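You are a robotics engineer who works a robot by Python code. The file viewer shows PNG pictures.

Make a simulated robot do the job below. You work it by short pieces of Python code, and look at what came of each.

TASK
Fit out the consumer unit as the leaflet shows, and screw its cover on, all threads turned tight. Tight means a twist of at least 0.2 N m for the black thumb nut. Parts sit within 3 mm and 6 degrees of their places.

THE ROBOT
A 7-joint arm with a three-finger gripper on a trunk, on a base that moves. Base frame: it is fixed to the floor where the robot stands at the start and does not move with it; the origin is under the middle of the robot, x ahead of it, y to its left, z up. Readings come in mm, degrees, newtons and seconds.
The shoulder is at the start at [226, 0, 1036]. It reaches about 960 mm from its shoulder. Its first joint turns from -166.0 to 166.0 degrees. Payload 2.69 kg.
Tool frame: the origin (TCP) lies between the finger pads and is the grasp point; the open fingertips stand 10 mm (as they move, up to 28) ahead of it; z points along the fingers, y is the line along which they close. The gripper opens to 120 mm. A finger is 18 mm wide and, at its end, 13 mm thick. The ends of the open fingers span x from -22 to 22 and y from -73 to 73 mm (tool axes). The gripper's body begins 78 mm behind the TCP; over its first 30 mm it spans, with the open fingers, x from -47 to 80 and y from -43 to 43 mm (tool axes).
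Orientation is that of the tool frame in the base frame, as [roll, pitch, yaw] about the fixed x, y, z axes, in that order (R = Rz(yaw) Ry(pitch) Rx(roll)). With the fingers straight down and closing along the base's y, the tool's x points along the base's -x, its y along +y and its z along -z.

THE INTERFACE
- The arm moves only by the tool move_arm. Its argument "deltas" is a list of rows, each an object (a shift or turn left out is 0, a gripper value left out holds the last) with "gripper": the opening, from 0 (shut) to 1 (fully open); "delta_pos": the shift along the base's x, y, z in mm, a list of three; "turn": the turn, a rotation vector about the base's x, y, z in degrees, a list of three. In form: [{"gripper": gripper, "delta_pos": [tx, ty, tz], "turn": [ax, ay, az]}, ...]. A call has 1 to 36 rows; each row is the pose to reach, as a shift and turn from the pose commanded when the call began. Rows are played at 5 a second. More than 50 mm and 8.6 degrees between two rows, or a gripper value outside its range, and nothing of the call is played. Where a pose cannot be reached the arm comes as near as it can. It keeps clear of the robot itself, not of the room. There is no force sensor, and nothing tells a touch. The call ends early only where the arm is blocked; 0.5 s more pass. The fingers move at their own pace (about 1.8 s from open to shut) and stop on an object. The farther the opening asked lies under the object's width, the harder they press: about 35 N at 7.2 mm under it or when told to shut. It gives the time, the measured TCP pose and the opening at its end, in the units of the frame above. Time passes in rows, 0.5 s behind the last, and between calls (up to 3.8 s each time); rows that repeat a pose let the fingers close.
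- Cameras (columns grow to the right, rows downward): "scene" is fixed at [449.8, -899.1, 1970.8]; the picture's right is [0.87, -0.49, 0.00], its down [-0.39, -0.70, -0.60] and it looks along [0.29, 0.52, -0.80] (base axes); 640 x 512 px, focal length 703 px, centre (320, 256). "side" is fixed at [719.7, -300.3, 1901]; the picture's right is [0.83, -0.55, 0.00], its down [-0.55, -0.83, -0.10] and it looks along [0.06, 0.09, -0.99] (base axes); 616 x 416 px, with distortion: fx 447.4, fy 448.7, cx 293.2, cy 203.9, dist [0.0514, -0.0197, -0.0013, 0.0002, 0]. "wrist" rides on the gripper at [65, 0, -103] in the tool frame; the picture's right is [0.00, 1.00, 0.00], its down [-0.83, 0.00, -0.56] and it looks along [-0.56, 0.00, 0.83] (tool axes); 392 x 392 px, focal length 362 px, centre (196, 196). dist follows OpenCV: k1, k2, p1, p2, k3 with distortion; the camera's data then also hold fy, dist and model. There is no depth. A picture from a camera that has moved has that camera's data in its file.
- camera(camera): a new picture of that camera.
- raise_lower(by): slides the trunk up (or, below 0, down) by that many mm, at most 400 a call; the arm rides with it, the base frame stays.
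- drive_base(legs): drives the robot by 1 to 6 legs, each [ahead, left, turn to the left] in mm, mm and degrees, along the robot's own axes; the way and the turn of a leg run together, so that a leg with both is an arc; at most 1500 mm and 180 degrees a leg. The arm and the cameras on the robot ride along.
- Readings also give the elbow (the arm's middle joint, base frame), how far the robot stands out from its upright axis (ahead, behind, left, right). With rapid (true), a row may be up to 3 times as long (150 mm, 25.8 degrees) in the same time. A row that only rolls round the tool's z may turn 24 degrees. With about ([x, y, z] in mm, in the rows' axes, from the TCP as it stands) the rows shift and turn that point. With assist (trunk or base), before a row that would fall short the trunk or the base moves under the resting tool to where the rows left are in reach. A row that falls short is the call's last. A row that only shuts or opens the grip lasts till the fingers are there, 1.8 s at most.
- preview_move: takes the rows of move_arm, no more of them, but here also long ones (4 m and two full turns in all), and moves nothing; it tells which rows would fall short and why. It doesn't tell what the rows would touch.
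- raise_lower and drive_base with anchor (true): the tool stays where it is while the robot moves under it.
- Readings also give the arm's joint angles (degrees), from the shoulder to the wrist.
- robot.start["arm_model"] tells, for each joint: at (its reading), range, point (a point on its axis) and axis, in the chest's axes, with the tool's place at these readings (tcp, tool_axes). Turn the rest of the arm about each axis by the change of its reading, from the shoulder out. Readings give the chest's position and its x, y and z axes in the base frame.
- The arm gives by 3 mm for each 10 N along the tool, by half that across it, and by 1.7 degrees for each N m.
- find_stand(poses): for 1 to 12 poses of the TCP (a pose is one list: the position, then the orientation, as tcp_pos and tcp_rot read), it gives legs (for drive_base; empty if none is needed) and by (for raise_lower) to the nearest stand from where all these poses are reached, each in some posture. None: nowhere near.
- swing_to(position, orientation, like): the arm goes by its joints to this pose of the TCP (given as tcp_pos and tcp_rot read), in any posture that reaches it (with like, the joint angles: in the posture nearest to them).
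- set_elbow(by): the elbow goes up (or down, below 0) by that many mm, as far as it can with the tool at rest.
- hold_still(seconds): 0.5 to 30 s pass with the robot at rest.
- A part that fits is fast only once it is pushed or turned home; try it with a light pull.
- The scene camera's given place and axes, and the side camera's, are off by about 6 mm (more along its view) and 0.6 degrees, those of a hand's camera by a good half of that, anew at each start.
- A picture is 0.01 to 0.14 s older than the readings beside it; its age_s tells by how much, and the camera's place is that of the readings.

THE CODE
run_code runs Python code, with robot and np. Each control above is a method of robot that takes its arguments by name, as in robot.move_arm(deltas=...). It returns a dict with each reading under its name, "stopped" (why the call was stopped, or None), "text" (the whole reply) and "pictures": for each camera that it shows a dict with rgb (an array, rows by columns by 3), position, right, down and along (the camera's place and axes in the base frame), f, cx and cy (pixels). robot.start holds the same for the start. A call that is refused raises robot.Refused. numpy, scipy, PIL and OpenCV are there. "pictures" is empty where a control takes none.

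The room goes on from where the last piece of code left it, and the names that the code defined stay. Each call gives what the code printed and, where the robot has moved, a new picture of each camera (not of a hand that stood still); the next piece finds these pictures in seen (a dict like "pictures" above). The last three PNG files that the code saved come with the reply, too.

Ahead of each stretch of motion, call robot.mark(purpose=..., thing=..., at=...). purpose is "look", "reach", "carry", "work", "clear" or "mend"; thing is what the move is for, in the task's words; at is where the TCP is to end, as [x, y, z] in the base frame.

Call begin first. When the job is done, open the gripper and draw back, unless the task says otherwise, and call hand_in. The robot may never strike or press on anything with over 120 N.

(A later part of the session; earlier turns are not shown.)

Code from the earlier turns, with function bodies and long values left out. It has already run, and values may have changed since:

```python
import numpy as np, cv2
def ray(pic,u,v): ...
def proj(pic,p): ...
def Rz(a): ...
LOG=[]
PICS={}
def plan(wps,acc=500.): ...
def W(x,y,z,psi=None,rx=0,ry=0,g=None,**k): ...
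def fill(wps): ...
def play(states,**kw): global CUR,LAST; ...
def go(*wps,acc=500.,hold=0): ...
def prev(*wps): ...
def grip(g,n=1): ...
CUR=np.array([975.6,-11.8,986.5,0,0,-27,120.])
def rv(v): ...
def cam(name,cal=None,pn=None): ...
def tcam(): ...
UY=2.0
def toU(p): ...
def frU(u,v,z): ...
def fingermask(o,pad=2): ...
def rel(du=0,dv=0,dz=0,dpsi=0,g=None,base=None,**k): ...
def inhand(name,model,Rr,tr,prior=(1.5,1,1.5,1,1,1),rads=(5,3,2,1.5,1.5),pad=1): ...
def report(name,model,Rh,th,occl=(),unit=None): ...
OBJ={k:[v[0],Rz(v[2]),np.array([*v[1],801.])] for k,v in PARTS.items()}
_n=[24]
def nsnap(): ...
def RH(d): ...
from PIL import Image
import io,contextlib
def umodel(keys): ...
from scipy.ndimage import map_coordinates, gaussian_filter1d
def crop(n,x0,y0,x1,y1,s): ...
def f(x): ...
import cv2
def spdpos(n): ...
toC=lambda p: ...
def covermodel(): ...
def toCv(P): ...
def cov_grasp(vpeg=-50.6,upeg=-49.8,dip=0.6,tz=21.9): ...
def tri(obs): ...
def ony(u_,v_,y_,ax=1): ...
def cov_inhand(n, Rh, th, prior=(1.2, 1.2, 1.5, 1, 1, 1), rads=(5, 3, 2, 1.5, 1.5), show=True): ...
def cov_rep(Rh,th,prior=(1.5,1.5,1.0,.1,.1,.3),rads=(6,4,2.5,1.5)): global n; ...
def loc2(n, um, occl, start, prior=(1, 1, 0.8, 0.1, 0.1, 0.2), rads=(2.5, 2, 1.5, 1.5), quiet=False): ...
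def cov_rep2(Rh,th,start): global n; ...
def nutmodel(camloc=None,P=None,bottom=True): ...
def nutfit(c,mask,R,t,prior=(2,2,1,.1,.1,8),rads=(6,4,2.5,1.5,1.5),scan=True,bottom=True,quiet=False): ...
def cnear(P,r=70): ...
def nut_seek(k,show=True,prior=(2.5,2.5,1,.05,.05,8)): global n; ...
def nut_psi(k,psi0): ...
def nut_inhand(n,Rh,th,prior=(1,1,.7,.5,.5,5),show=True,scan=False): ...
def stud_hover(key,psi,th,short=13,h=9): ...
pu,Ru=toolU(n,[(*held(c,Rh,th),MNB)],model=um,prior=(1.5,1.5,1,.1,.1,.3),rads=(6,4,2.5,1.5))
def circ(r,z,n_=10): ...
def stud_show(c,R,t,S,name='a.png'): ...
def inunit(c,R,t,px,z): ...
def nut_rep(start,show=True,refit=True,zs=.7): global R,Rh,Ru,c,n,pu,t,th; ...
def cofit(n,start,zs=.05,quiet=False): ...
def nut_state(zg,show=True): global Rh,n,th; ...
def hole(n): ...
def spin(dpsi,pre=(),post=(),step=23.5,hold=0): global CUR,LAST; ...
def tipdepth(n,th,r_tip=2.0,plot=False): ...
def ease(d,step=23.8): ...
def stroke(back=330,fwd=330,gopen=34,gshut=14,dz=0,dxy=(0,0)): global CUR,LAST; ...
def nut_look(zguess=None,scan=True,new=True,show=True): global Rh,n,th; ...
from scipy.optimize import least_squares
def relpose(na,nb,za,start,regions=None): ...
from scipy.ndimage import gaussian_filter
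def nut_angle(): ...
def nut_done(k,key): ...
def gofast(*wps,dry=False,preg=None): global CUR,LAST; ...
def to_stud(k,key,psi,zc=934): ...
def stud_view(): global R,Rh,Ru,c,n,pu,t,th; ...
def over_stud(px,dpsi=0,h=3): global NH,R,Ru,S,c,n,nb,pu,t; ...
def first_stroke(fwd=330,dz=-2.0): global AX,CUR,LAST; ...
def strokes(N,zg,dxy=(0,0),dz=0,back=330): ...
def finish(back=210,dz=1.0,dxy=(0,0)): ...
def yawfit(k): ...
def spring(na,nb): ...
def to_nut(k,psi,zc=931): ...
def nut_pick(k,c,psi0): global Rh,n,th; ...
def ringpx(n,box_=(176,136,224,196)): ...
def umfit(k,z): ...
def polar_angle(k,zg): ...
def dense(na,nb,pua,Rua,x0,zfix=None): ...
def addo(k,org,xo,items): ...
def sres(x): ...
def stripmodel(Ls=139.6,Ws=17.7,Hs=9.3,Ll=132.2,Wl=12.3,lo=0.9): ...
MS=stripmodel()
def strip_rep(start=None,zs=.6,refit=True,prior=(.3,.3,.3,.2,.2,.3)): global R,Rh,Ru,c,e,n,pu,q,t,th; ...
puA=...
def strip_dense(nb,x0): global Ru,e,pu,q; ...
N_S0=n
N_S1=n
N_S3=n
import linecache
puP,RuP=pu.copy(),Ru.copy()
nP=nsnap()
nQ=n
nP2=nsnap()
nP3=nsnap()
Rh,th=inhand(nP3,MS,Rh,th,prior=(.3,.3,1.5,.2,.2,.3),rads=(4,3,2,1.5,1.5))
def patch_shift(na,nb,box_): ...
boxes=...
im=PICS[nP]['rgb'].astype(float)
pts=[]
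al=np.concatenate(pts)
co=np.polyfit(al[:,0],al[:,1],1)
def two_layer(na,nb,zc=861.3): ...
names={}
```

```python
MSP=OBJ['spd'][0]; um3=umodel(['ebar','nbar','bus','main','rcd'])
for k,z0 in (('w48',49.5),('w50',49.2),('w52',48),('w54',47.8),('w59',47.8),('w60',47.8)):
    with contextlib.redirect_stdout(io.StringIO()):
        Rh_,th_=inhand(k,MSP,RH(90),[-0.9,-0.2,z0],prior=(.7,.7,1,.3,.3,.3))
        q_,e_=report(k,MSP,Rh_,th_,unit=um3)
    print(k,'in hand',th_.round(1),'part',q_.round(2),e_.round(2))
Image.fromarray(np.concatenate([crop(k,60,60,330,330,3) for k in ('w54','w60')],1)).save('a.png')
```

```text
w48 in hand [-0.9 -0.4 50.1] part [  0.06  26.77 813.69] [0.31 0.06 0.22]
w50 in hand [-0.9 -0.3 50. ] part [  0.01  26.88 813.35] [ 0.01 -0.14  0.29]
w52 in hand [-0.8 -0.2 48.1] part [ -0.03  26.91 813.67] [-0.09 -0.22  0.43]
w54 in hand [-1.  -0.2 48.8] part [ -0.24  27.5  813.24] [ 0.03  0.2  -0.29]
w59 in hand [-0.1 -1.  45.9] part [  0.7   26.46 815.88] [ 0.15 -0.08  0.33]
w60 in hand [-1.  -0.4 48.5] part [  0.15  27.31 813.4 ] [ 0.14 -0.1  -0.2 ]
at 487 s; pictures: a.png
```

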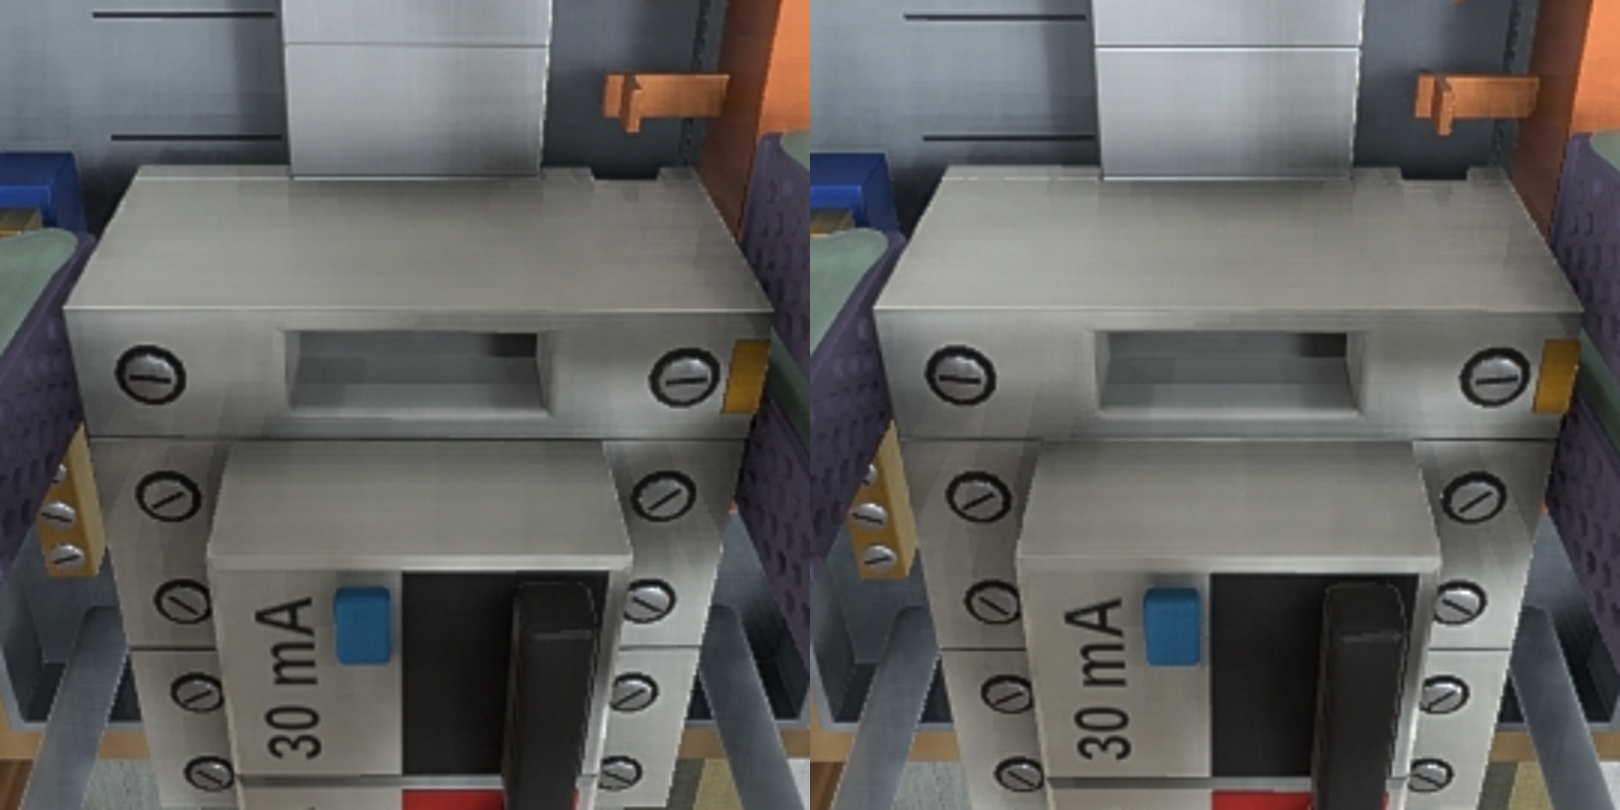

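```python
bx={'spd L':(97,172,125,198),'spd R':(272,172,300,198),'rcd L':(103,212,131,237),'rcd R':(267,212,295,237),'tooth':(258,80,305,106),'30mA':(150,250,195,315)}
def ps2(na,nb,b):
    A=gaussian_filter(PICS[na]['rgb'].astype(float).mean(2),1.); B=gaussian_filter(PICS[nb]['rgb'].astype(float).mean(2),1.)
    T=A[b[1]:b[3],b[0]:b[2]].astype(np.float32); r=cv2.matchTemplate(B[b[1]-14:b[3]+14,b[0]-14:b[2]+14].astype(np.float32),T,cv2.TM_CCOEFF_NORMED); j=np.unravel_index(np.argmax(r),r.shape)
    yy,xx=np.mgrid[b[1]:b[3],b[0]:b[2]]; f=lambda x:x[2]*map_coordinates(B,[(yy+x[1]).ravel(),(xx+x[0]).ravel()],order=3,mode='nearest')+x[3]-T.ravel()
    return least_squares(f,[j[1]-14+.01,j[0]-14+.01,1,0],x_scale=[1,1,.05,5]).x[:2]
for k in ('w48','w49','w50','w51','w52','w53','w54','w55','w56','w57','w59'):
    s_={b:ps2('w60',k,v) for b,v in bx.items()}
    print(k,'cmd z %.1f'%PICS[k]['cmd'][2],'spd-rcd px L',(s_['spd L']-s_['rcd L']).round(2),'R',(s_['spd R']-s_['rcd R']).round(2),'rcd',s_['rcd L'].round(1),s_['rcd R'].round(1))
for i in range(136,172): l=LOG[i]; print(i,toU(l[0][:3]).round(1),l[1].round(1),l[3])
```

```text
w48 cmd z 860.1 spd-rcd px L [-0.47 -1.01] R [ 0.35 -0.51] rcd [ 1.1 -2.1] [-1.3 -2.1]
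w49 cmd z 870.6 spd-rcd px L [-1.91  4.4 ] R [2.4  5.37] rcd [ 2.8 -7.5] [-3.3 -7.8]
w50 cmd z 854.6 spd-rcd px L [ 0.4 -1.3] R [ 0.38 -0.85] rcd [ 0.5 -1.7] [-1.2 -1.6]
w51 cmd z 869.8 spd-rcd px L [-0.8   4.23] R [1.37 5.04] rcd [ 1.7 -7.2] [-2.2 -7.5]
w52 cmd z 851.2 spd-rcd px L [ 0.64 -0.93] R [ 0.64 -0.8 ] rcd [-0.6  0.6] [-0.7  0.9]
w53 cmd z 867.9 spd-rcd px L [0.12 1.7 ] R [0.66 2.04] rcd [-0.1 -2. ] [-0.8 -1.9]
w54 cmd z 856.6 spd-rcd px L [ 0.09 -0.02] R [0.15 0.79] rcd [-0.1 -0.3] [-0.2 -0.6]
w55 cmd z 866.0 spd-rcd px L [0.38 0.31] R [0.26 0.76] rcd [-0.3 -0.6] [-0.3 -0.6]
w56 cmd z 865.0 spd-rcd px L [0.27 0.6 ] R [0.5  0.95] rcd [-0.2 -0.9] [-0.6 -0.8]
w57 cmd z 865.0 spd-rcd px L [-0.8  -5.76] R [ 1.56 -5.11] rcd [0.8 5.4] [-1.6  5.2]
w59 cmd z 854.6 spd-rcd px L [0.18 0.04] R [0.2  0.05] rcd [-0.1 -0. ] [-0.1 -0. ]
136 [  0.7  25.7 922.5] [ 0.1  0.7 -1.1] 44.8
137 [  0.3  25.9 916. ] [-0.6  1.2 -0.7] 44.8
138 [  0.3  25.6 907.2] [-1.   2.2 -0.7] 44.8
139 [  0.3  25.2 907.2] [-1.2 -0.1 -0.9] 52.9
140 [-15.   24.7 921.1] [0.7 1.2 0.4] 23.7
141 [-16.2  23.2 898.5] [1.6 1.2 9.7] 23.7
142 [  0.1  25.2 913.2] [-1.4  3.4 -1.9] 54.1
143 [  0.1  25.5 893.2] [-1.9  1.5 -0.3] 54.1
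144 [  1.2  25.  893.2] [-0.4  1.1 -1.4] 45.0
145 [  1.2  25.  900.7] [-2.1  2.  -1. ] 45.0
146 [  1.2  25.  900.7] [-2.4  1.9 -0.9] 45.0
147 [  1.2  25.  883.7] [-1.9  1.6 10.5] 45.0
148 [  1.2  25.  894.8] [-1.8  1.6 -0.5] 45.0
149 [  1.2  25.  894.8] [-1.6  2.5 -2. ] 45.1
150 [  1.2  25.  900.8] [-2.1  1.7 -0.7] 44.7
151 [  1.2  25.  897.8] [-1.   2.9 -0.7] 53.0
152 [-15.5  25.3 914.8] [ 0.3  2.3 -1.9] 23.4
153 [-19.8  24.  905.7] [0.1 2.5 2. ] 24.2
154 [-16.1  24.3 895.6] [-0.7  2.  11.2] 23.8
155 [-19.8  24.3 904.6] [1.7 2.1 2.4] 24.1
156 [  0.4  24.3 865.6] [-1.1  0.7 -1.1] 92.4
157 [  1.7  24.9 865.6] [-2.2  1.2 -1.4] 79.6
158 [  1.7  24.9 872.1] [-1.8  1.5 -2. ] 79.6
159 [  1.7  24.9 872.1] [-1.9  1.4 -1.6] 79.6
160 [  1.7  24.9 852.6] [-1.9  2.4 10.6] 79.6
161 [  1.7  24.9 865. ] [-1.9  2.4 -1.8] 79.6
162 [  1.7  24.9 865. ] [-0.4  1.7 -1.7] 83.4
163 [  1.7  24.9 865. ] [-2.   1.9 -2.4] 80.1
164 [  1.7  24.9 868.8] [-2.   1.9 -6.2] 80.1
165 [  1.7  24.9 865. ] [ 0.1  2.4 -1.2] 84.0
166 [  1.7  24.9 865. ] [-2.5  1.8 -0.8] 80.2
167 [  1.7  24.9 870.5] [-1.1  4.1 -5.7] 80.2
168 [  0.7  24.9 867. ] [ 0.2  4.3 -2.6] 90.3
169 [-15.3  23.  916. ] [-1.   1.8 -1.5] 23.9
170 [-18.6  23.7 905.6] [2.4 1.7 2.6] 24.9
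171 [-19.8  23.7 907.4] [2.1 1.2 1.9] 24.9
at 487 s; pictures: none, as the robot has not moved
```

```python
w1=rel(0.6,0,906.5-CUR[2],v=40); w1['s'][5]=0
w2=rel(0.6,0,882.5-CUR[2],v=28); w2['s'][5]=0
go(w1,w2,hold=3)
nP4=nsnap(); Rh,th=inhand(nP4,MS,Rh,th,prior=(.3,.3,.8,.2,.2,.3),rads=(3,2,1.5,1.5)); strip_dense(nP4,puP-puA); puP4,RuP4=pu.copy(),Ru.copy()
for k in (N_S0,N_S1,nP,nP3): print(k,{b:patch_shift(nP4,k,bx_).tolist() for b,bx_ in boxes.items()})
```

```text
t 489.3 cmd [679.58 -65.31 882.5   91.82   0.     0.     6.  ] dp [-0.58  1.91 10.2 ] dr [ 0.11 -0.3   0.18] open 17.7 q [-118.1, 102.3, 70.4, 127.8, 68.2, 97.1, 74.7]
fit dx [ 0.02  0.   -0.01 -0.   -0.01 -0.  ] sd [0.25 0.02 0.27 0.2  0.17 0.03] n 241 inl 228 med 0.19
in hand [-0.46 -0.44 22.26] [-0.   -0.01 -0.  ]
n 4019 rel [  4.01   1.04 -18.8    0.06  -0.1    0.12   1.03   2.22] rms 3.5
STRIP [-48.91  -0.37 869.56] [ 0.01 -0.4   0.51]
w222 {'red': [0.08, -0.63], 'yellow': [-0.15, -0.35], 'triangle': [-1.39, 0.38], 'nut': [-0.85, -0.53], 'strip': [-0.08, -0.14], 'strip end': [0.2, -0.18]}
w223 {'red': [0.17, -0.92], 'yellow': [-0.24, -0.86], 'triangle': [-0.96, -0.69], 'nut': [-1.18, -0.27], 'strip': [-0.03, -0.04], 'strip end': [0.05, -0.14]}
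w229 {'red': [0.82, 0.33], 'yellow': [0.44, 0.13], 'triangle': [-0.34, 0.28], 'nut': [-0.45, 0.45], 'strip': [0.03, -0.08], 'strip end': [0.07, -0.04]}
w235 {'red': [0.8, 0.81], 'yellow': [0.63, 0.19], 'triangle': [0.96, -0.07], 'nut': [0.46, 0.74], 'strip': [-0.01, -0.02], 'strip end': [0.01, -0.01]}
at 489 s; pictures: scene, wrist, side
```

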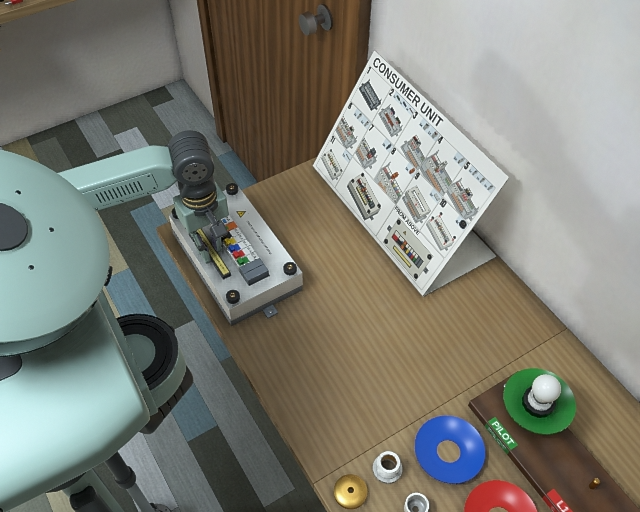

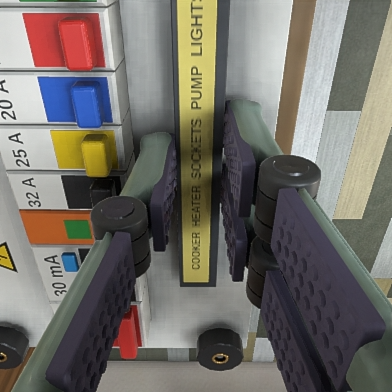

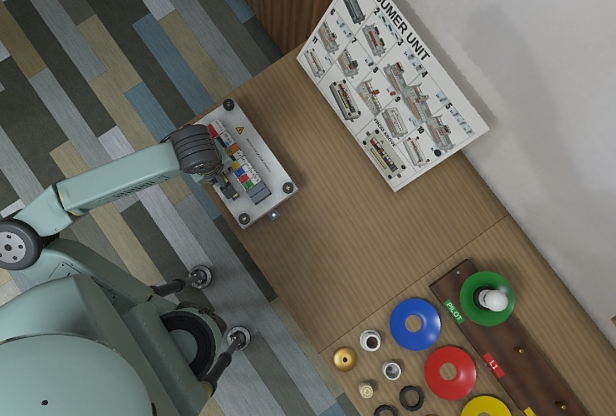

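```python
import inspect
print(CUR)
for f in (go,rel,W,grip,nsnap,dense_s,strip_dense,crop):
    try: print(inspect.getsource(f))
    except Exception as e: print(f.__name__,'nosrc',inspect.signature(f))
from PIL import Image
for c in ('scene','side','wrist'):
    r=robot.camera(camera=c)
    im=Image.fromarray(r['pictures'][c]['rgb'])
    im=im.resize((im.width*2,im.height*2),Image.LANCZOS); im.save(f'now_{c}.png')
print(r['text'])
```

```text
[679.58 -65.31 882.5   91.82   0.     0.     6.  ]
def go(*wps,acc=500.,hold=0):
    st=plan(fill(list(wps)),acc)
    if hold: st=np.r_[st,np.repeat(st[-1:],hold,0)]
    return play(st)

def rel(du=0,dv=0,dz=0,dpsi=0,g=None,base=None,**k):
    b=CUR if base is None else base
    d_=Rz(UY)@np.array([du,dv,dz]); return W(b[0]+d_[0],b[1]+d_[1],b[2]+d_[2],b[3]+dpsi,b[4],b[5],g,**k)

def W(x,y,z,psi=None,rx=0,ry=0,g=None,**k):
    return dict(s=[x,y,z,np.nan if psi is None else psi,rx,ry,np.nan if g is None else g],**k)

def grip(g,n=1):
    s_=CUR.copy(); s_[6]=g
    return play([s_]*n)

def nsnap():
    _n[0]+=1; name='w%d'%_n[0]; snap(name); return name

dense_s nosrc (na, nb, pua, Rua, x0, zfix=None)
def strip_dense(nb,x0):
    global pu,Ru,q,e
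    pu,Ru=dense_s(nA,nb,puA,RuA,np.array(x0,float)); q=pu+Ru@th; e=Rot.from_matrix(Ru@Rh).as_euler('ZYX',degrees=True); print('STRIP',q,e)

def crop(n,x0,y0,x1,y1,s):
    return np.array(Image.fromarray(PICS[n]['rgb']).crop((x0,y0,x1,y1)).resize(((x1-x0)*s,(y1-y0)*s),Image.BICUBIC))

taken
at 489 s; pictures: now_scene.png, now_side.png, now_wrist.png
```

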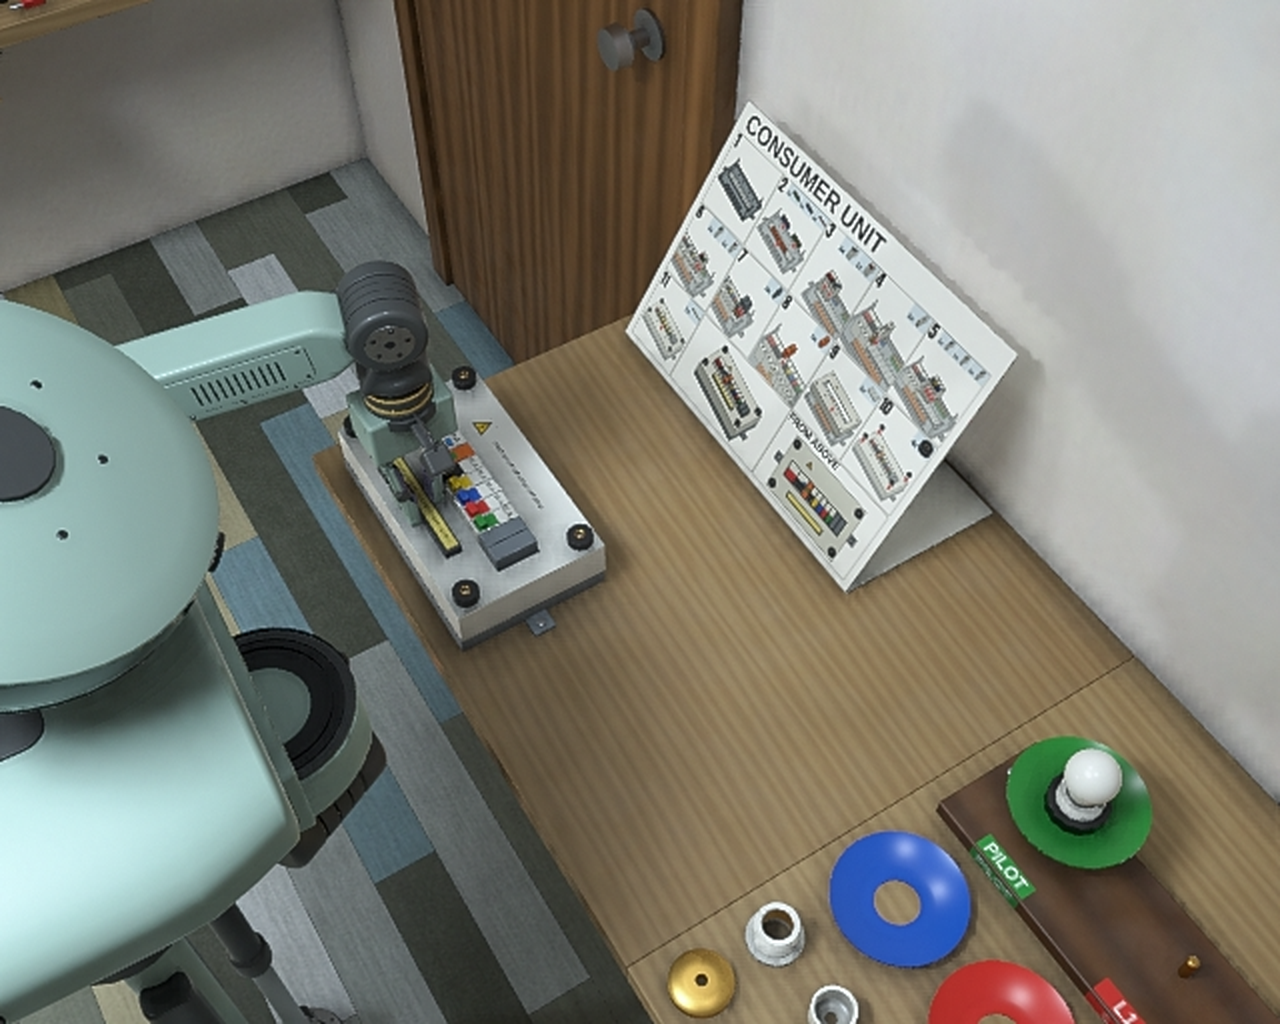

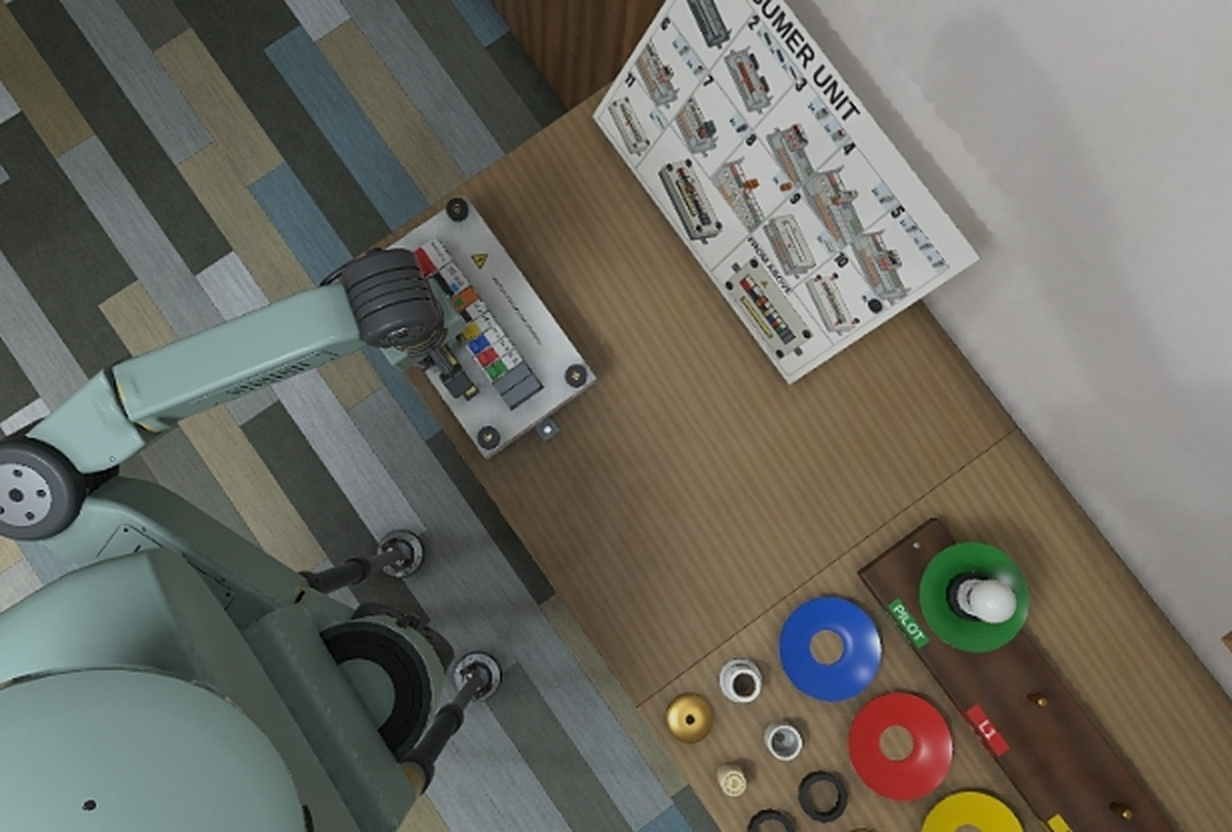

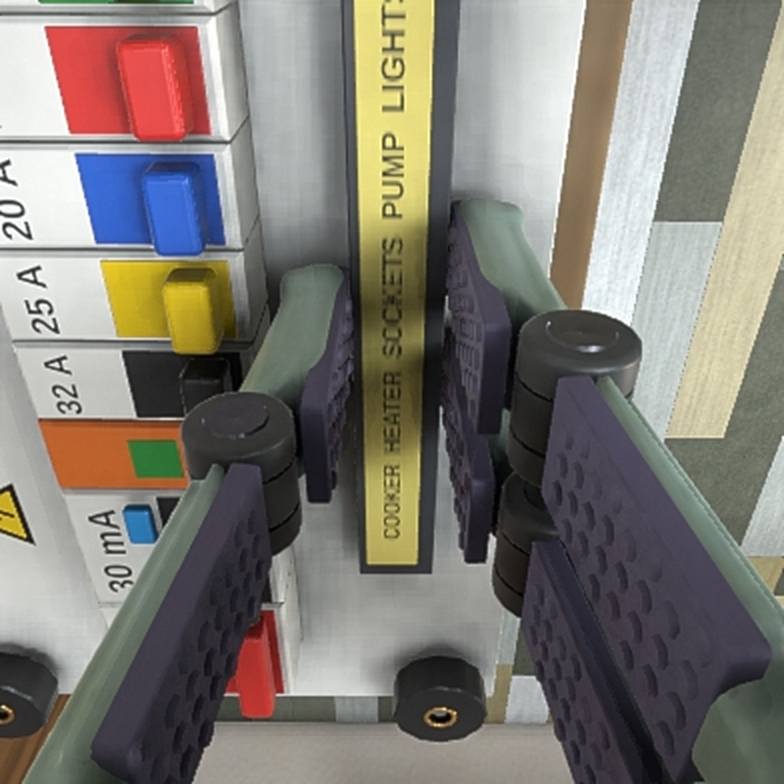

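```python
ims=[Image.fromarray(PICS[n]['rgb']).resize((784,784),Image.LANCZOS) for n in ('w0','w1','w2','w3')]
M=Image.new('RGB',(1568,1568))
for i,im in enumerate(ims): M.paste(im,((i%2)*784,(i//2)*784))
M.save('a.png')
```

```text
at 489 s; pictures: a.png
```

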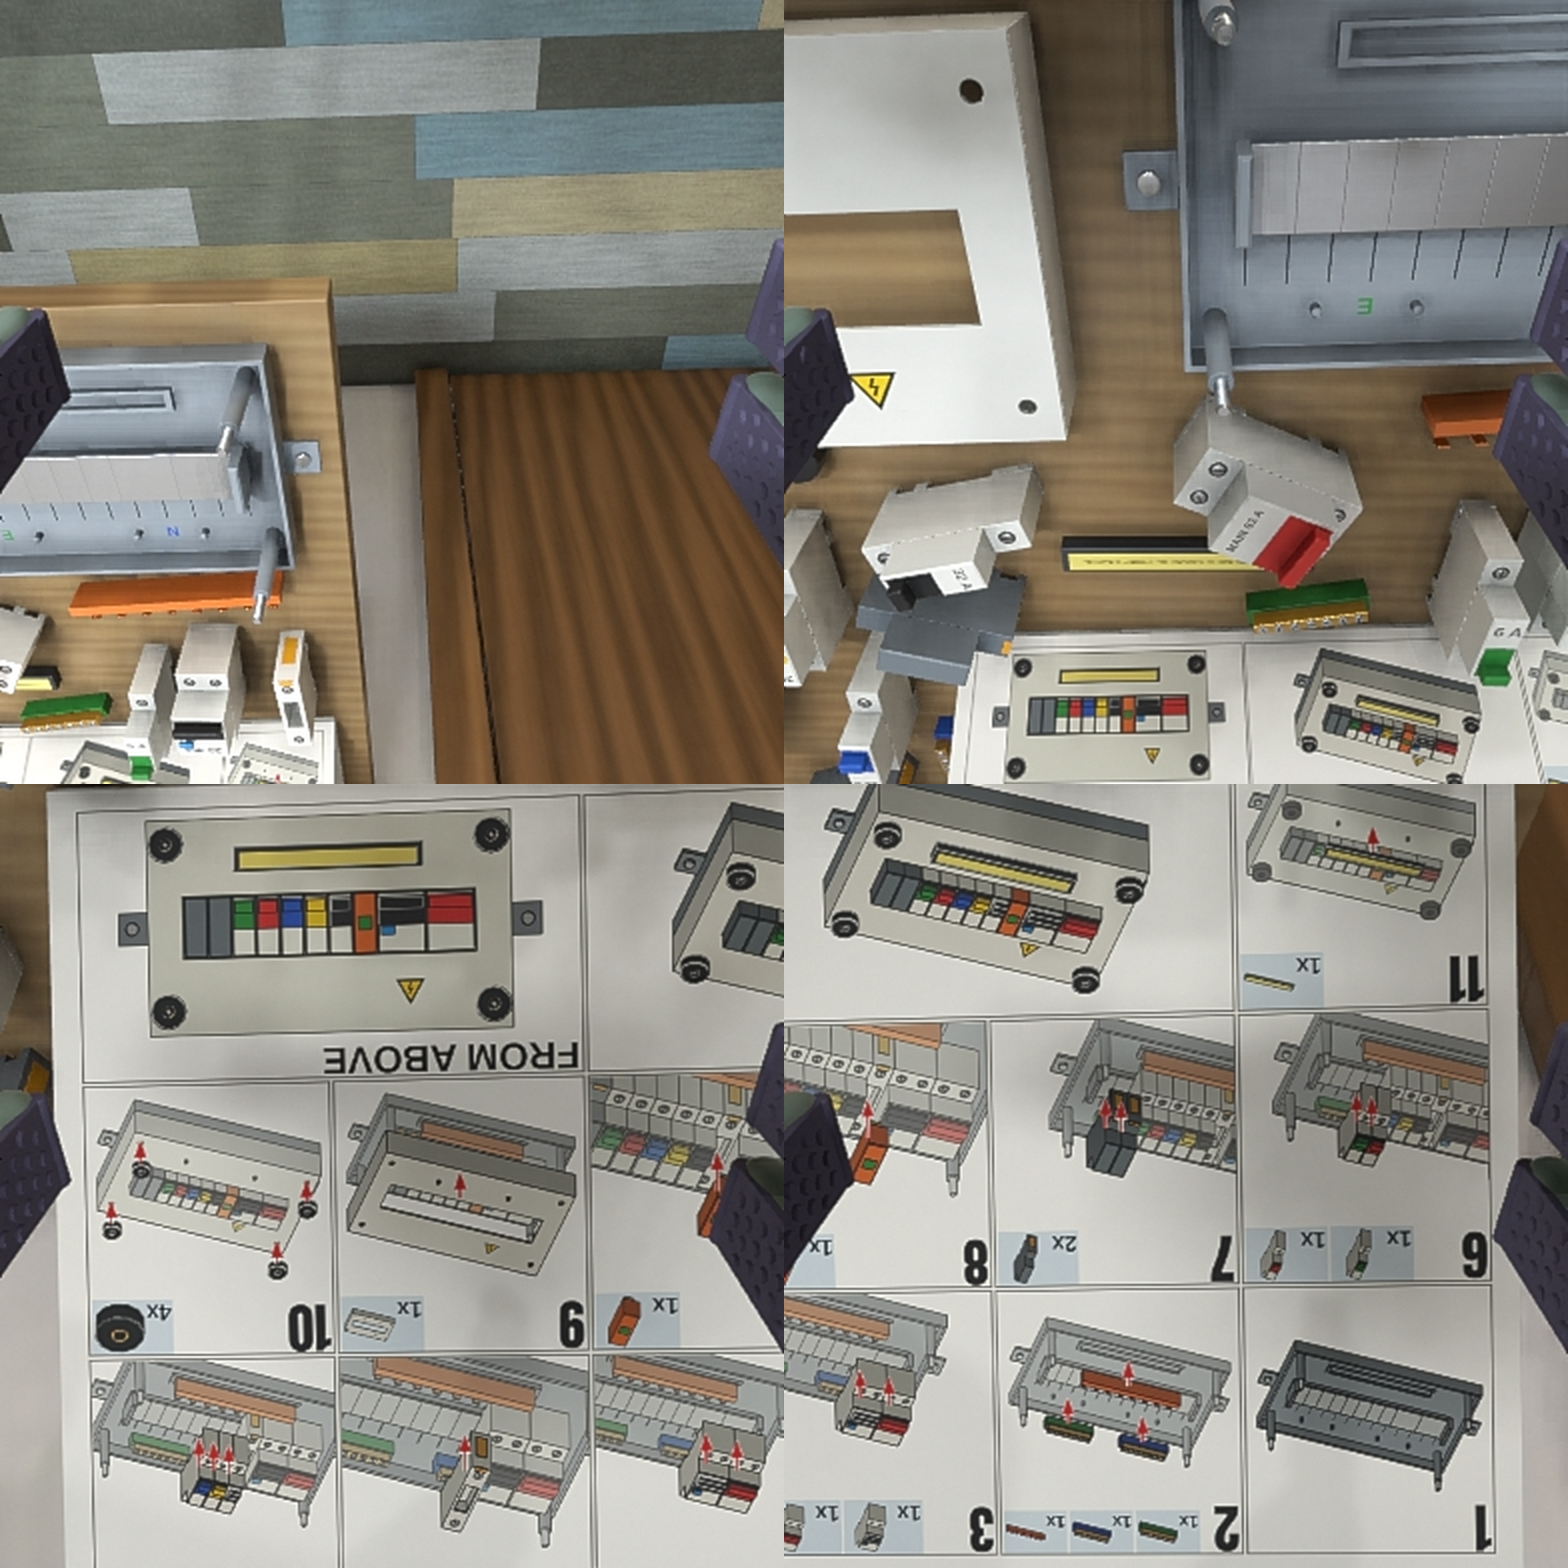

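```python
robot.mark(purpose='work',thing='label strip',at=[679.6,-65.3,894.8])
r=go(rel(0,0,892.6-CUR[2],v=30,b=.6),rel(0,0,894.8-CUR[2],v=4),hold=2)
nT=nsnap()
pu,Ru=dense_s(nP4,nT,puP4,RuP4,np.array([.1,0,.5]))
print(pu-puP4, CUR)
M=np.concatenate([crop(nP4,120,120,280,380,4),crop(nT,120,120,280,380,4)],1)
Image.fromarray(M).save('a.png')
```

```text
t 490.8 cmd [679.58 -65.31 894.8   91.82   0.     0.     6.  ] dp [-0.58  2.01 -2.  ] dr [ 0.01 -0.2   0.28] open 17.7 q [-118.1, 102.3, 70.2, 127.8, 68.0, 97.3, 74.6]
n 5198 rel [-0.05  0.05  0.06  0.01  0.01 -0.01  0.97 -5.07] rms 1.5
[-0.05  0.05  0.06] [679.58 -65.31 894.8   91.82   0.     0.     6.  ]
at 491 s; pictures: scene, wrist, side, a.png
```

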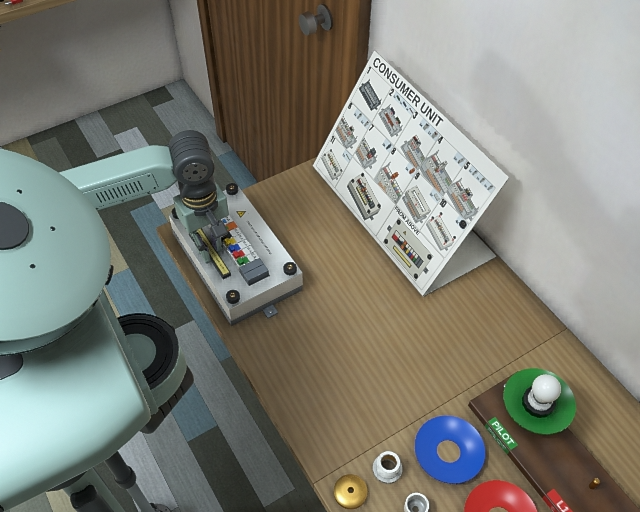

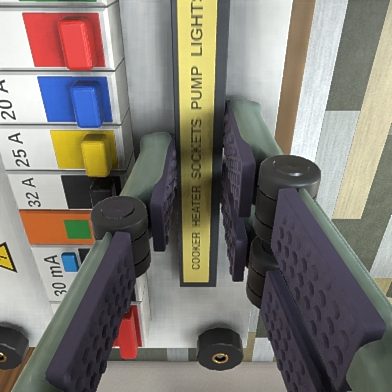

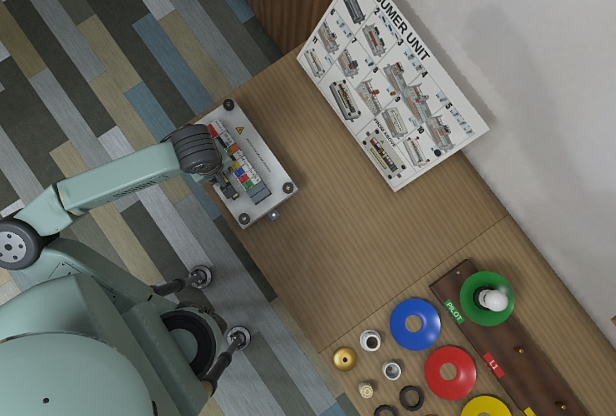

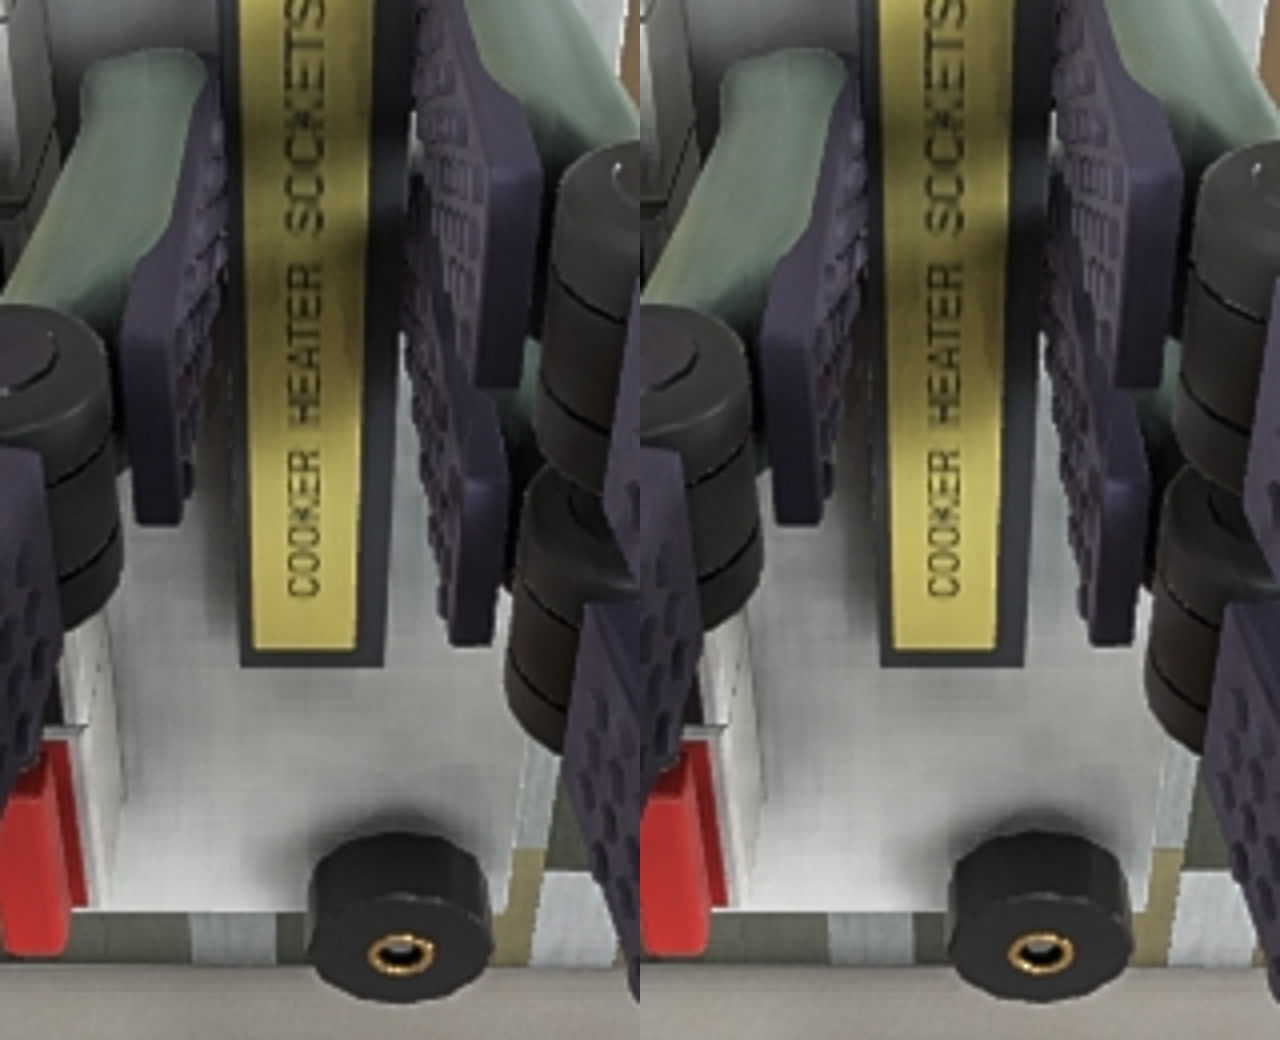

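```python
b=CUR.copy(); b[2]=893.2; b[6]=24
wps=[W(679.58,-65.31,932,91.82,0,0,24,v=90,b=8),W(670,-65.3,985,91.82,0,0,70,v=120,b=25),W(590,-65.3,1015,91.82,0,0,120,v=110)]
try:
    print(prev(*wps))
except Exception as e: print('ERR',e)
```

```text
9 rows; would fall short: row 7, 8, 9 (row 7: the arm would meet the robot's body; short by 9.0 mm and 0.0 degrees; another posture of the arm reaches the last pose; with assist the robot looks for a place from which the rows are in reach)
None
at 491 s; pictures: scene, wrist, side
```

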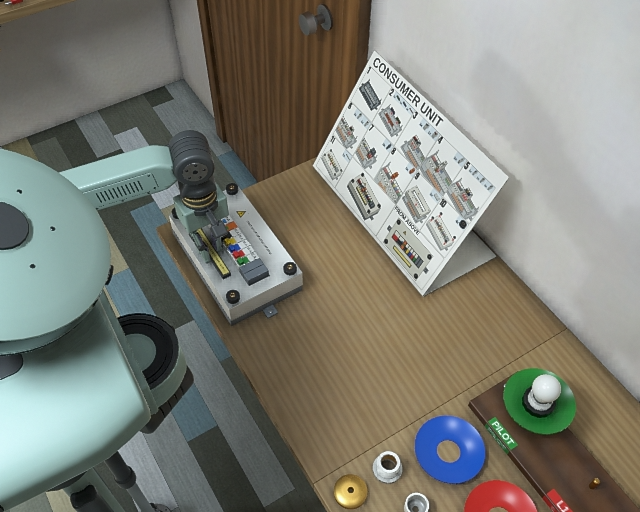

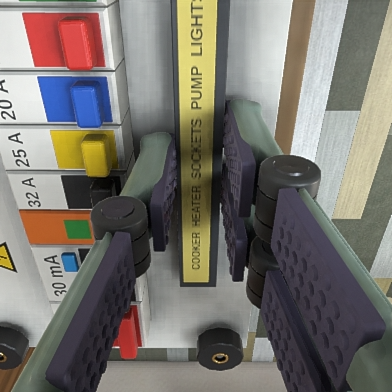

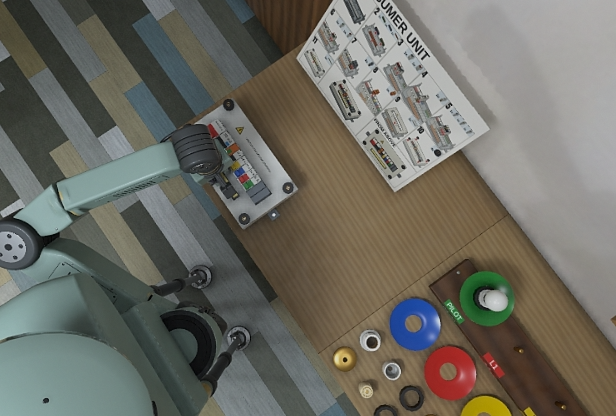

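```python
wps=[W(679.58,-65.31,932,91.82,0,0,24,v=90,b=8),W(685,-85,985,91.82,0,0,60,v=120,b=25),W(715,-195,1025,91.82,0,0,120,v=130)]
prev(*wps)
_c=CUR.copy(); CUR[2]=893.2; CUR[6]=24
print(np.round(plan(fill(list(wps)),500.),1))
CUR=_c
```

```text
10 rows; every row is in reach
[[ 679.6  -65.3  908.    91.8    0.     0.    24. ]
 [ 679.6  -65.3  925.4   91.8    0.     0.    24. ]
 [ 681.   -70.4  945.7   91.8    0.     0.    33.3]
 [ 683.3  -78.7  967.2   91.8    0.     0.    48. ]
 [ 687.2  -93.3  985.4   91.8    0.     0.    63.1]
 [ 693.1 -114.8  995.8   91.8    0.     0.    76.3]
 [ 699.4 -137.6 1004.1   91.8    0.     0.    88.7]
 [ 705.6 -160.4 1012.4   91.8    0.     0.   101.1]
 [ 711.7 -183.  1020.7   91.8    0.     0.   113.5]
 [ 715.  -195.  1025.    91.8    0.     0.   120. ]]
at 491 s; pictures: scene, wrist, side
```

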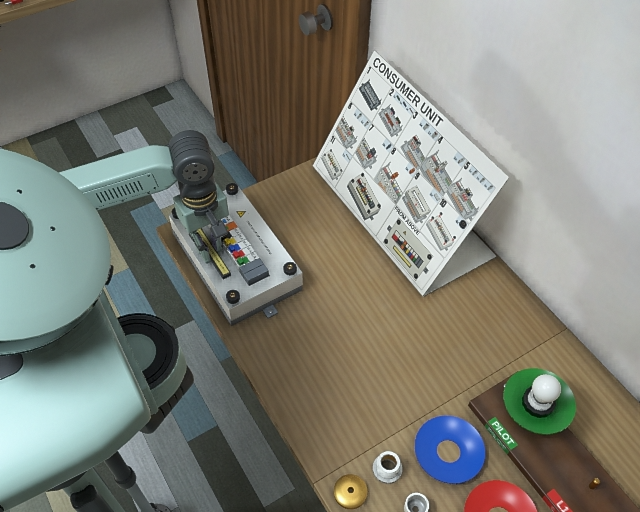

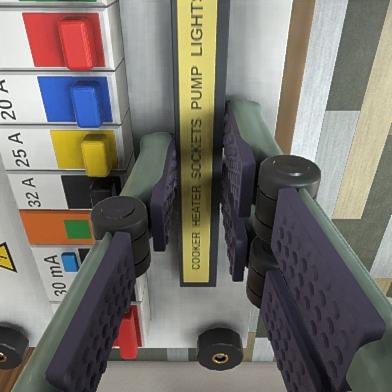

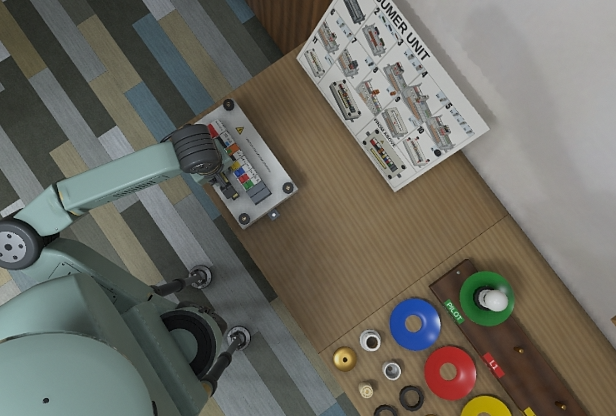

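```python
robot.mark(purpose='clear',thing='label strip',at=[715,-195,1025])
s1=CUR.copy(); s1[2]=892.8
s2=s1.copy(); s2[6]=24
r=play([s1,s2])
nR=nsnap()
pu,Ru=dense_s(nP4,nR,puP4,RuP4,np.array([.1,0,.0]))
print(pu-puP4)
M=np.concatenate([crop(nT,100,80,290,380,3),crop(nR,100,80,290,380,3)],1)
Image.fromarray(M).save('a.png')
```

```text
t 491.5 cmd [679.58 -65.31 892.8   91.82   0.     0.    24.  ] dp [-0.58  2.51 -1.5 ] dr [ 0.01 -0.3   0.18] open 24.4 q [-118.1, 102.1, 70.5, 128.1, 68.3, 97.0, 74.5]
n 4904 rel [ 0.41 -1.19 -2.38  0.07  0.04  0.01  1.02 -0.37] rms 3.1
[ 0.41 -1.19 -2.38]
at 492 s; pictures: scene, wrist, side, a.png
```

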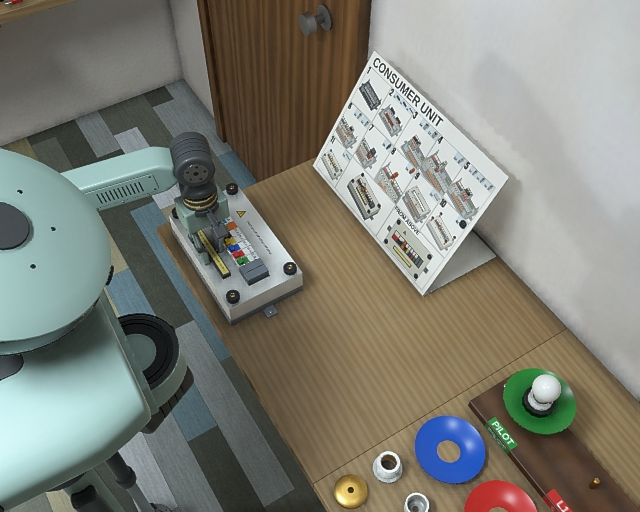

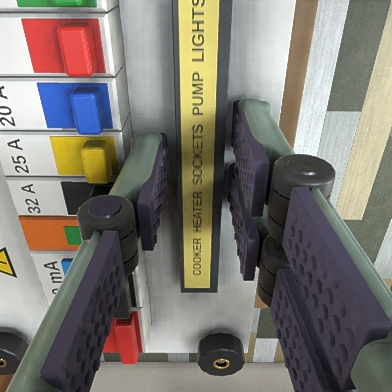

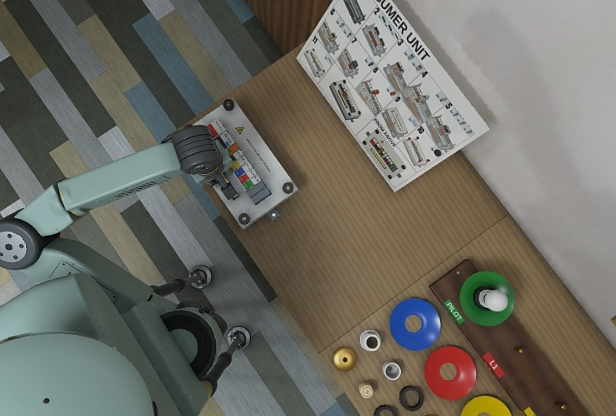

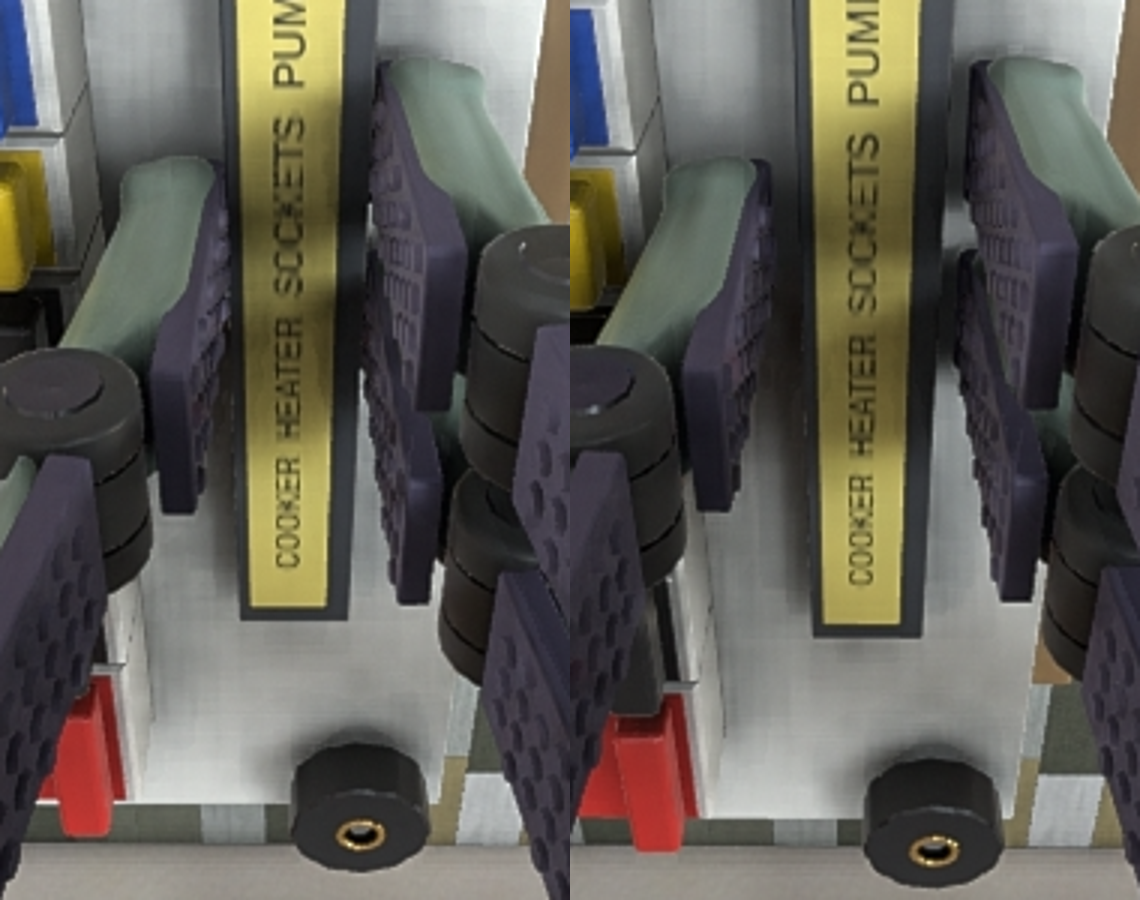

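```python
boxes={'strip_end':(176,272,222,294),'strip_txt':(182,20,212,110),'cover_edge':(152,340,192,356),'nut':(200,330,244,372),'mcb_red':(50,10,110,75),'main_tog':(116,340,138,362)}
prs=[('w223','w224'),('w225','w226'),('w227','w228'),('w229','w230'),('w229','w231'),('w229','w232'),('w233','w234'),('w235','w236'),('w237','w238'),('w223','w237')]
for a,b in prs:
    print(a,b,PICS[a]['cmd'][2],PICS[b]['cmd'][2],{k:tuple(patch_shift(a,b,v)) for k,v in boxes.items()}.__repr__().replace('np.float64',''))
M=np.concatenate([crop(n,110,250,270,392,4) for n in ('w223','w224')],1)
M2=np.concatenate([crop(n,110,250,270,392,4) for n in ('w235','w236')],1)
Image.fromarray(np.concatenate([M,M2],0)).save('a.png')
```

```text
w223 w224 881.4026881977659 896.4 {'strip_end': ((0.01), (-0.0)), 'strip_txt': ((0.02), (-0.0)), 'cover_edge': ((-0.2), (-2.94)), 'nut': ((-0.28), (-3.5)), 'mcb_red': ((1.61), (-0.99)), 'main_tog': ((1.94), (0.79))}
w225 w226 879.6 894.8 {'strip_end': ((-0.01), (0.02)), 'strip_txt': ((0.03), (-0.0)), 'cover_edge': ((-2.04), (-1.05)), 'nut': ((0.12), (-1.47)), 'mcb_red': ((2.56), (-0.81)), 'main_tog': ((0.84), (-0.5))}
w227 w228 883.0 892.7 {'strip_end': ((0.02), (0.01)), 'strip_txt': ((0.03), (-0.0)), 'cover_edge': ((-2.0), (-0.09)), 'nut': ((-0.92), (-0.18)), 'mcb_red': ((0.28), (-0.55)), 'main_tog': ((-0.84), (0.1))}
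w229 w230 884.0 894.3 {'strip_end': ((-0.05), (0.02)), 'strip_txt': ((0.0), (-0.0)), 'cover_edge': ((0.24), (-0.28)), 'nut': ((0.97), (-0.7)), 'mcb_red': ((0.23), (0.54)), 'main_tog': ((1.19), (-0.05))}
w229 w231 884.0 894.9 {'strip_end': ((-0.06), (0.02)), 'strip_txt': ((-0.02), (0.0)), 'cover_edge': ((0.08), (-0.4)), 'nut': ((0.73), (-0.81)), 'mcb_red': ((0.19), (0.52)), 'main_tog': ((0.97), (-0.13))}
w229 w232 884.0 895.8 {'strip_end': ((-0.04), (-0.0)), 'strip_txt': ((-0.01), (-0.0)), 'cover_edge': ((-0.35), (-3.23)), 'nut': ((-0.45), (-3.82)), 'mcb_red': ((0.36), (-1.12)), 'main_tog': ((0.85), (-2.89))}
w233 w234 883.5 894.5 {'strip_end': ((-0.0), (0.04)), 'strip_txt': ((0.03), (-0.0)), 'cover_edge': ((-1.01), (-1.04)), 'nut': ((1.19), (-1.56)), 'mcb_red': ((2.69), (-0.96)), 'main_tog': ((1.76), (-0.47))}
w235 w236 877.0 895.4762514860885 {'strip_end': ((-0.0), (0.02)), 'strip_txt': ((0.0), (-0.0)), 'cover_edge': ((-1.4), (-1.43)), 'nut': ((-0.39), (-2.1)), 'mcb_red': ((0.68), (-0.79)), 'main_tog': ((0.41), (-0.81))}
w237 w238 882.5 894.8 {'strip_end': ((0.03), (-0.0)), 'strip_txt': ((0.05), (0.01)), 'cover_edge': ((-0.49), (-0.06)), 'nut': ((-0.02), (-0.24)), 'mcb_red': ((-0.16), (-0.16)), 'main_tog': ((0.27), (0.26))}
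w223 w237 881.4026881977659 882.5 {'strip_end': ((-0.1), (0.17)), 'strip_txt': ((0.03), (0.04)), 'cover_edge': ((1.48), (0.26)), 'nut': ((1.18), (0.26)), 'mcb_red': ((-0.24), (0.81)), 'main_tog': ((0.91), (0.31))}
at 492 s; pictures: a.png
```

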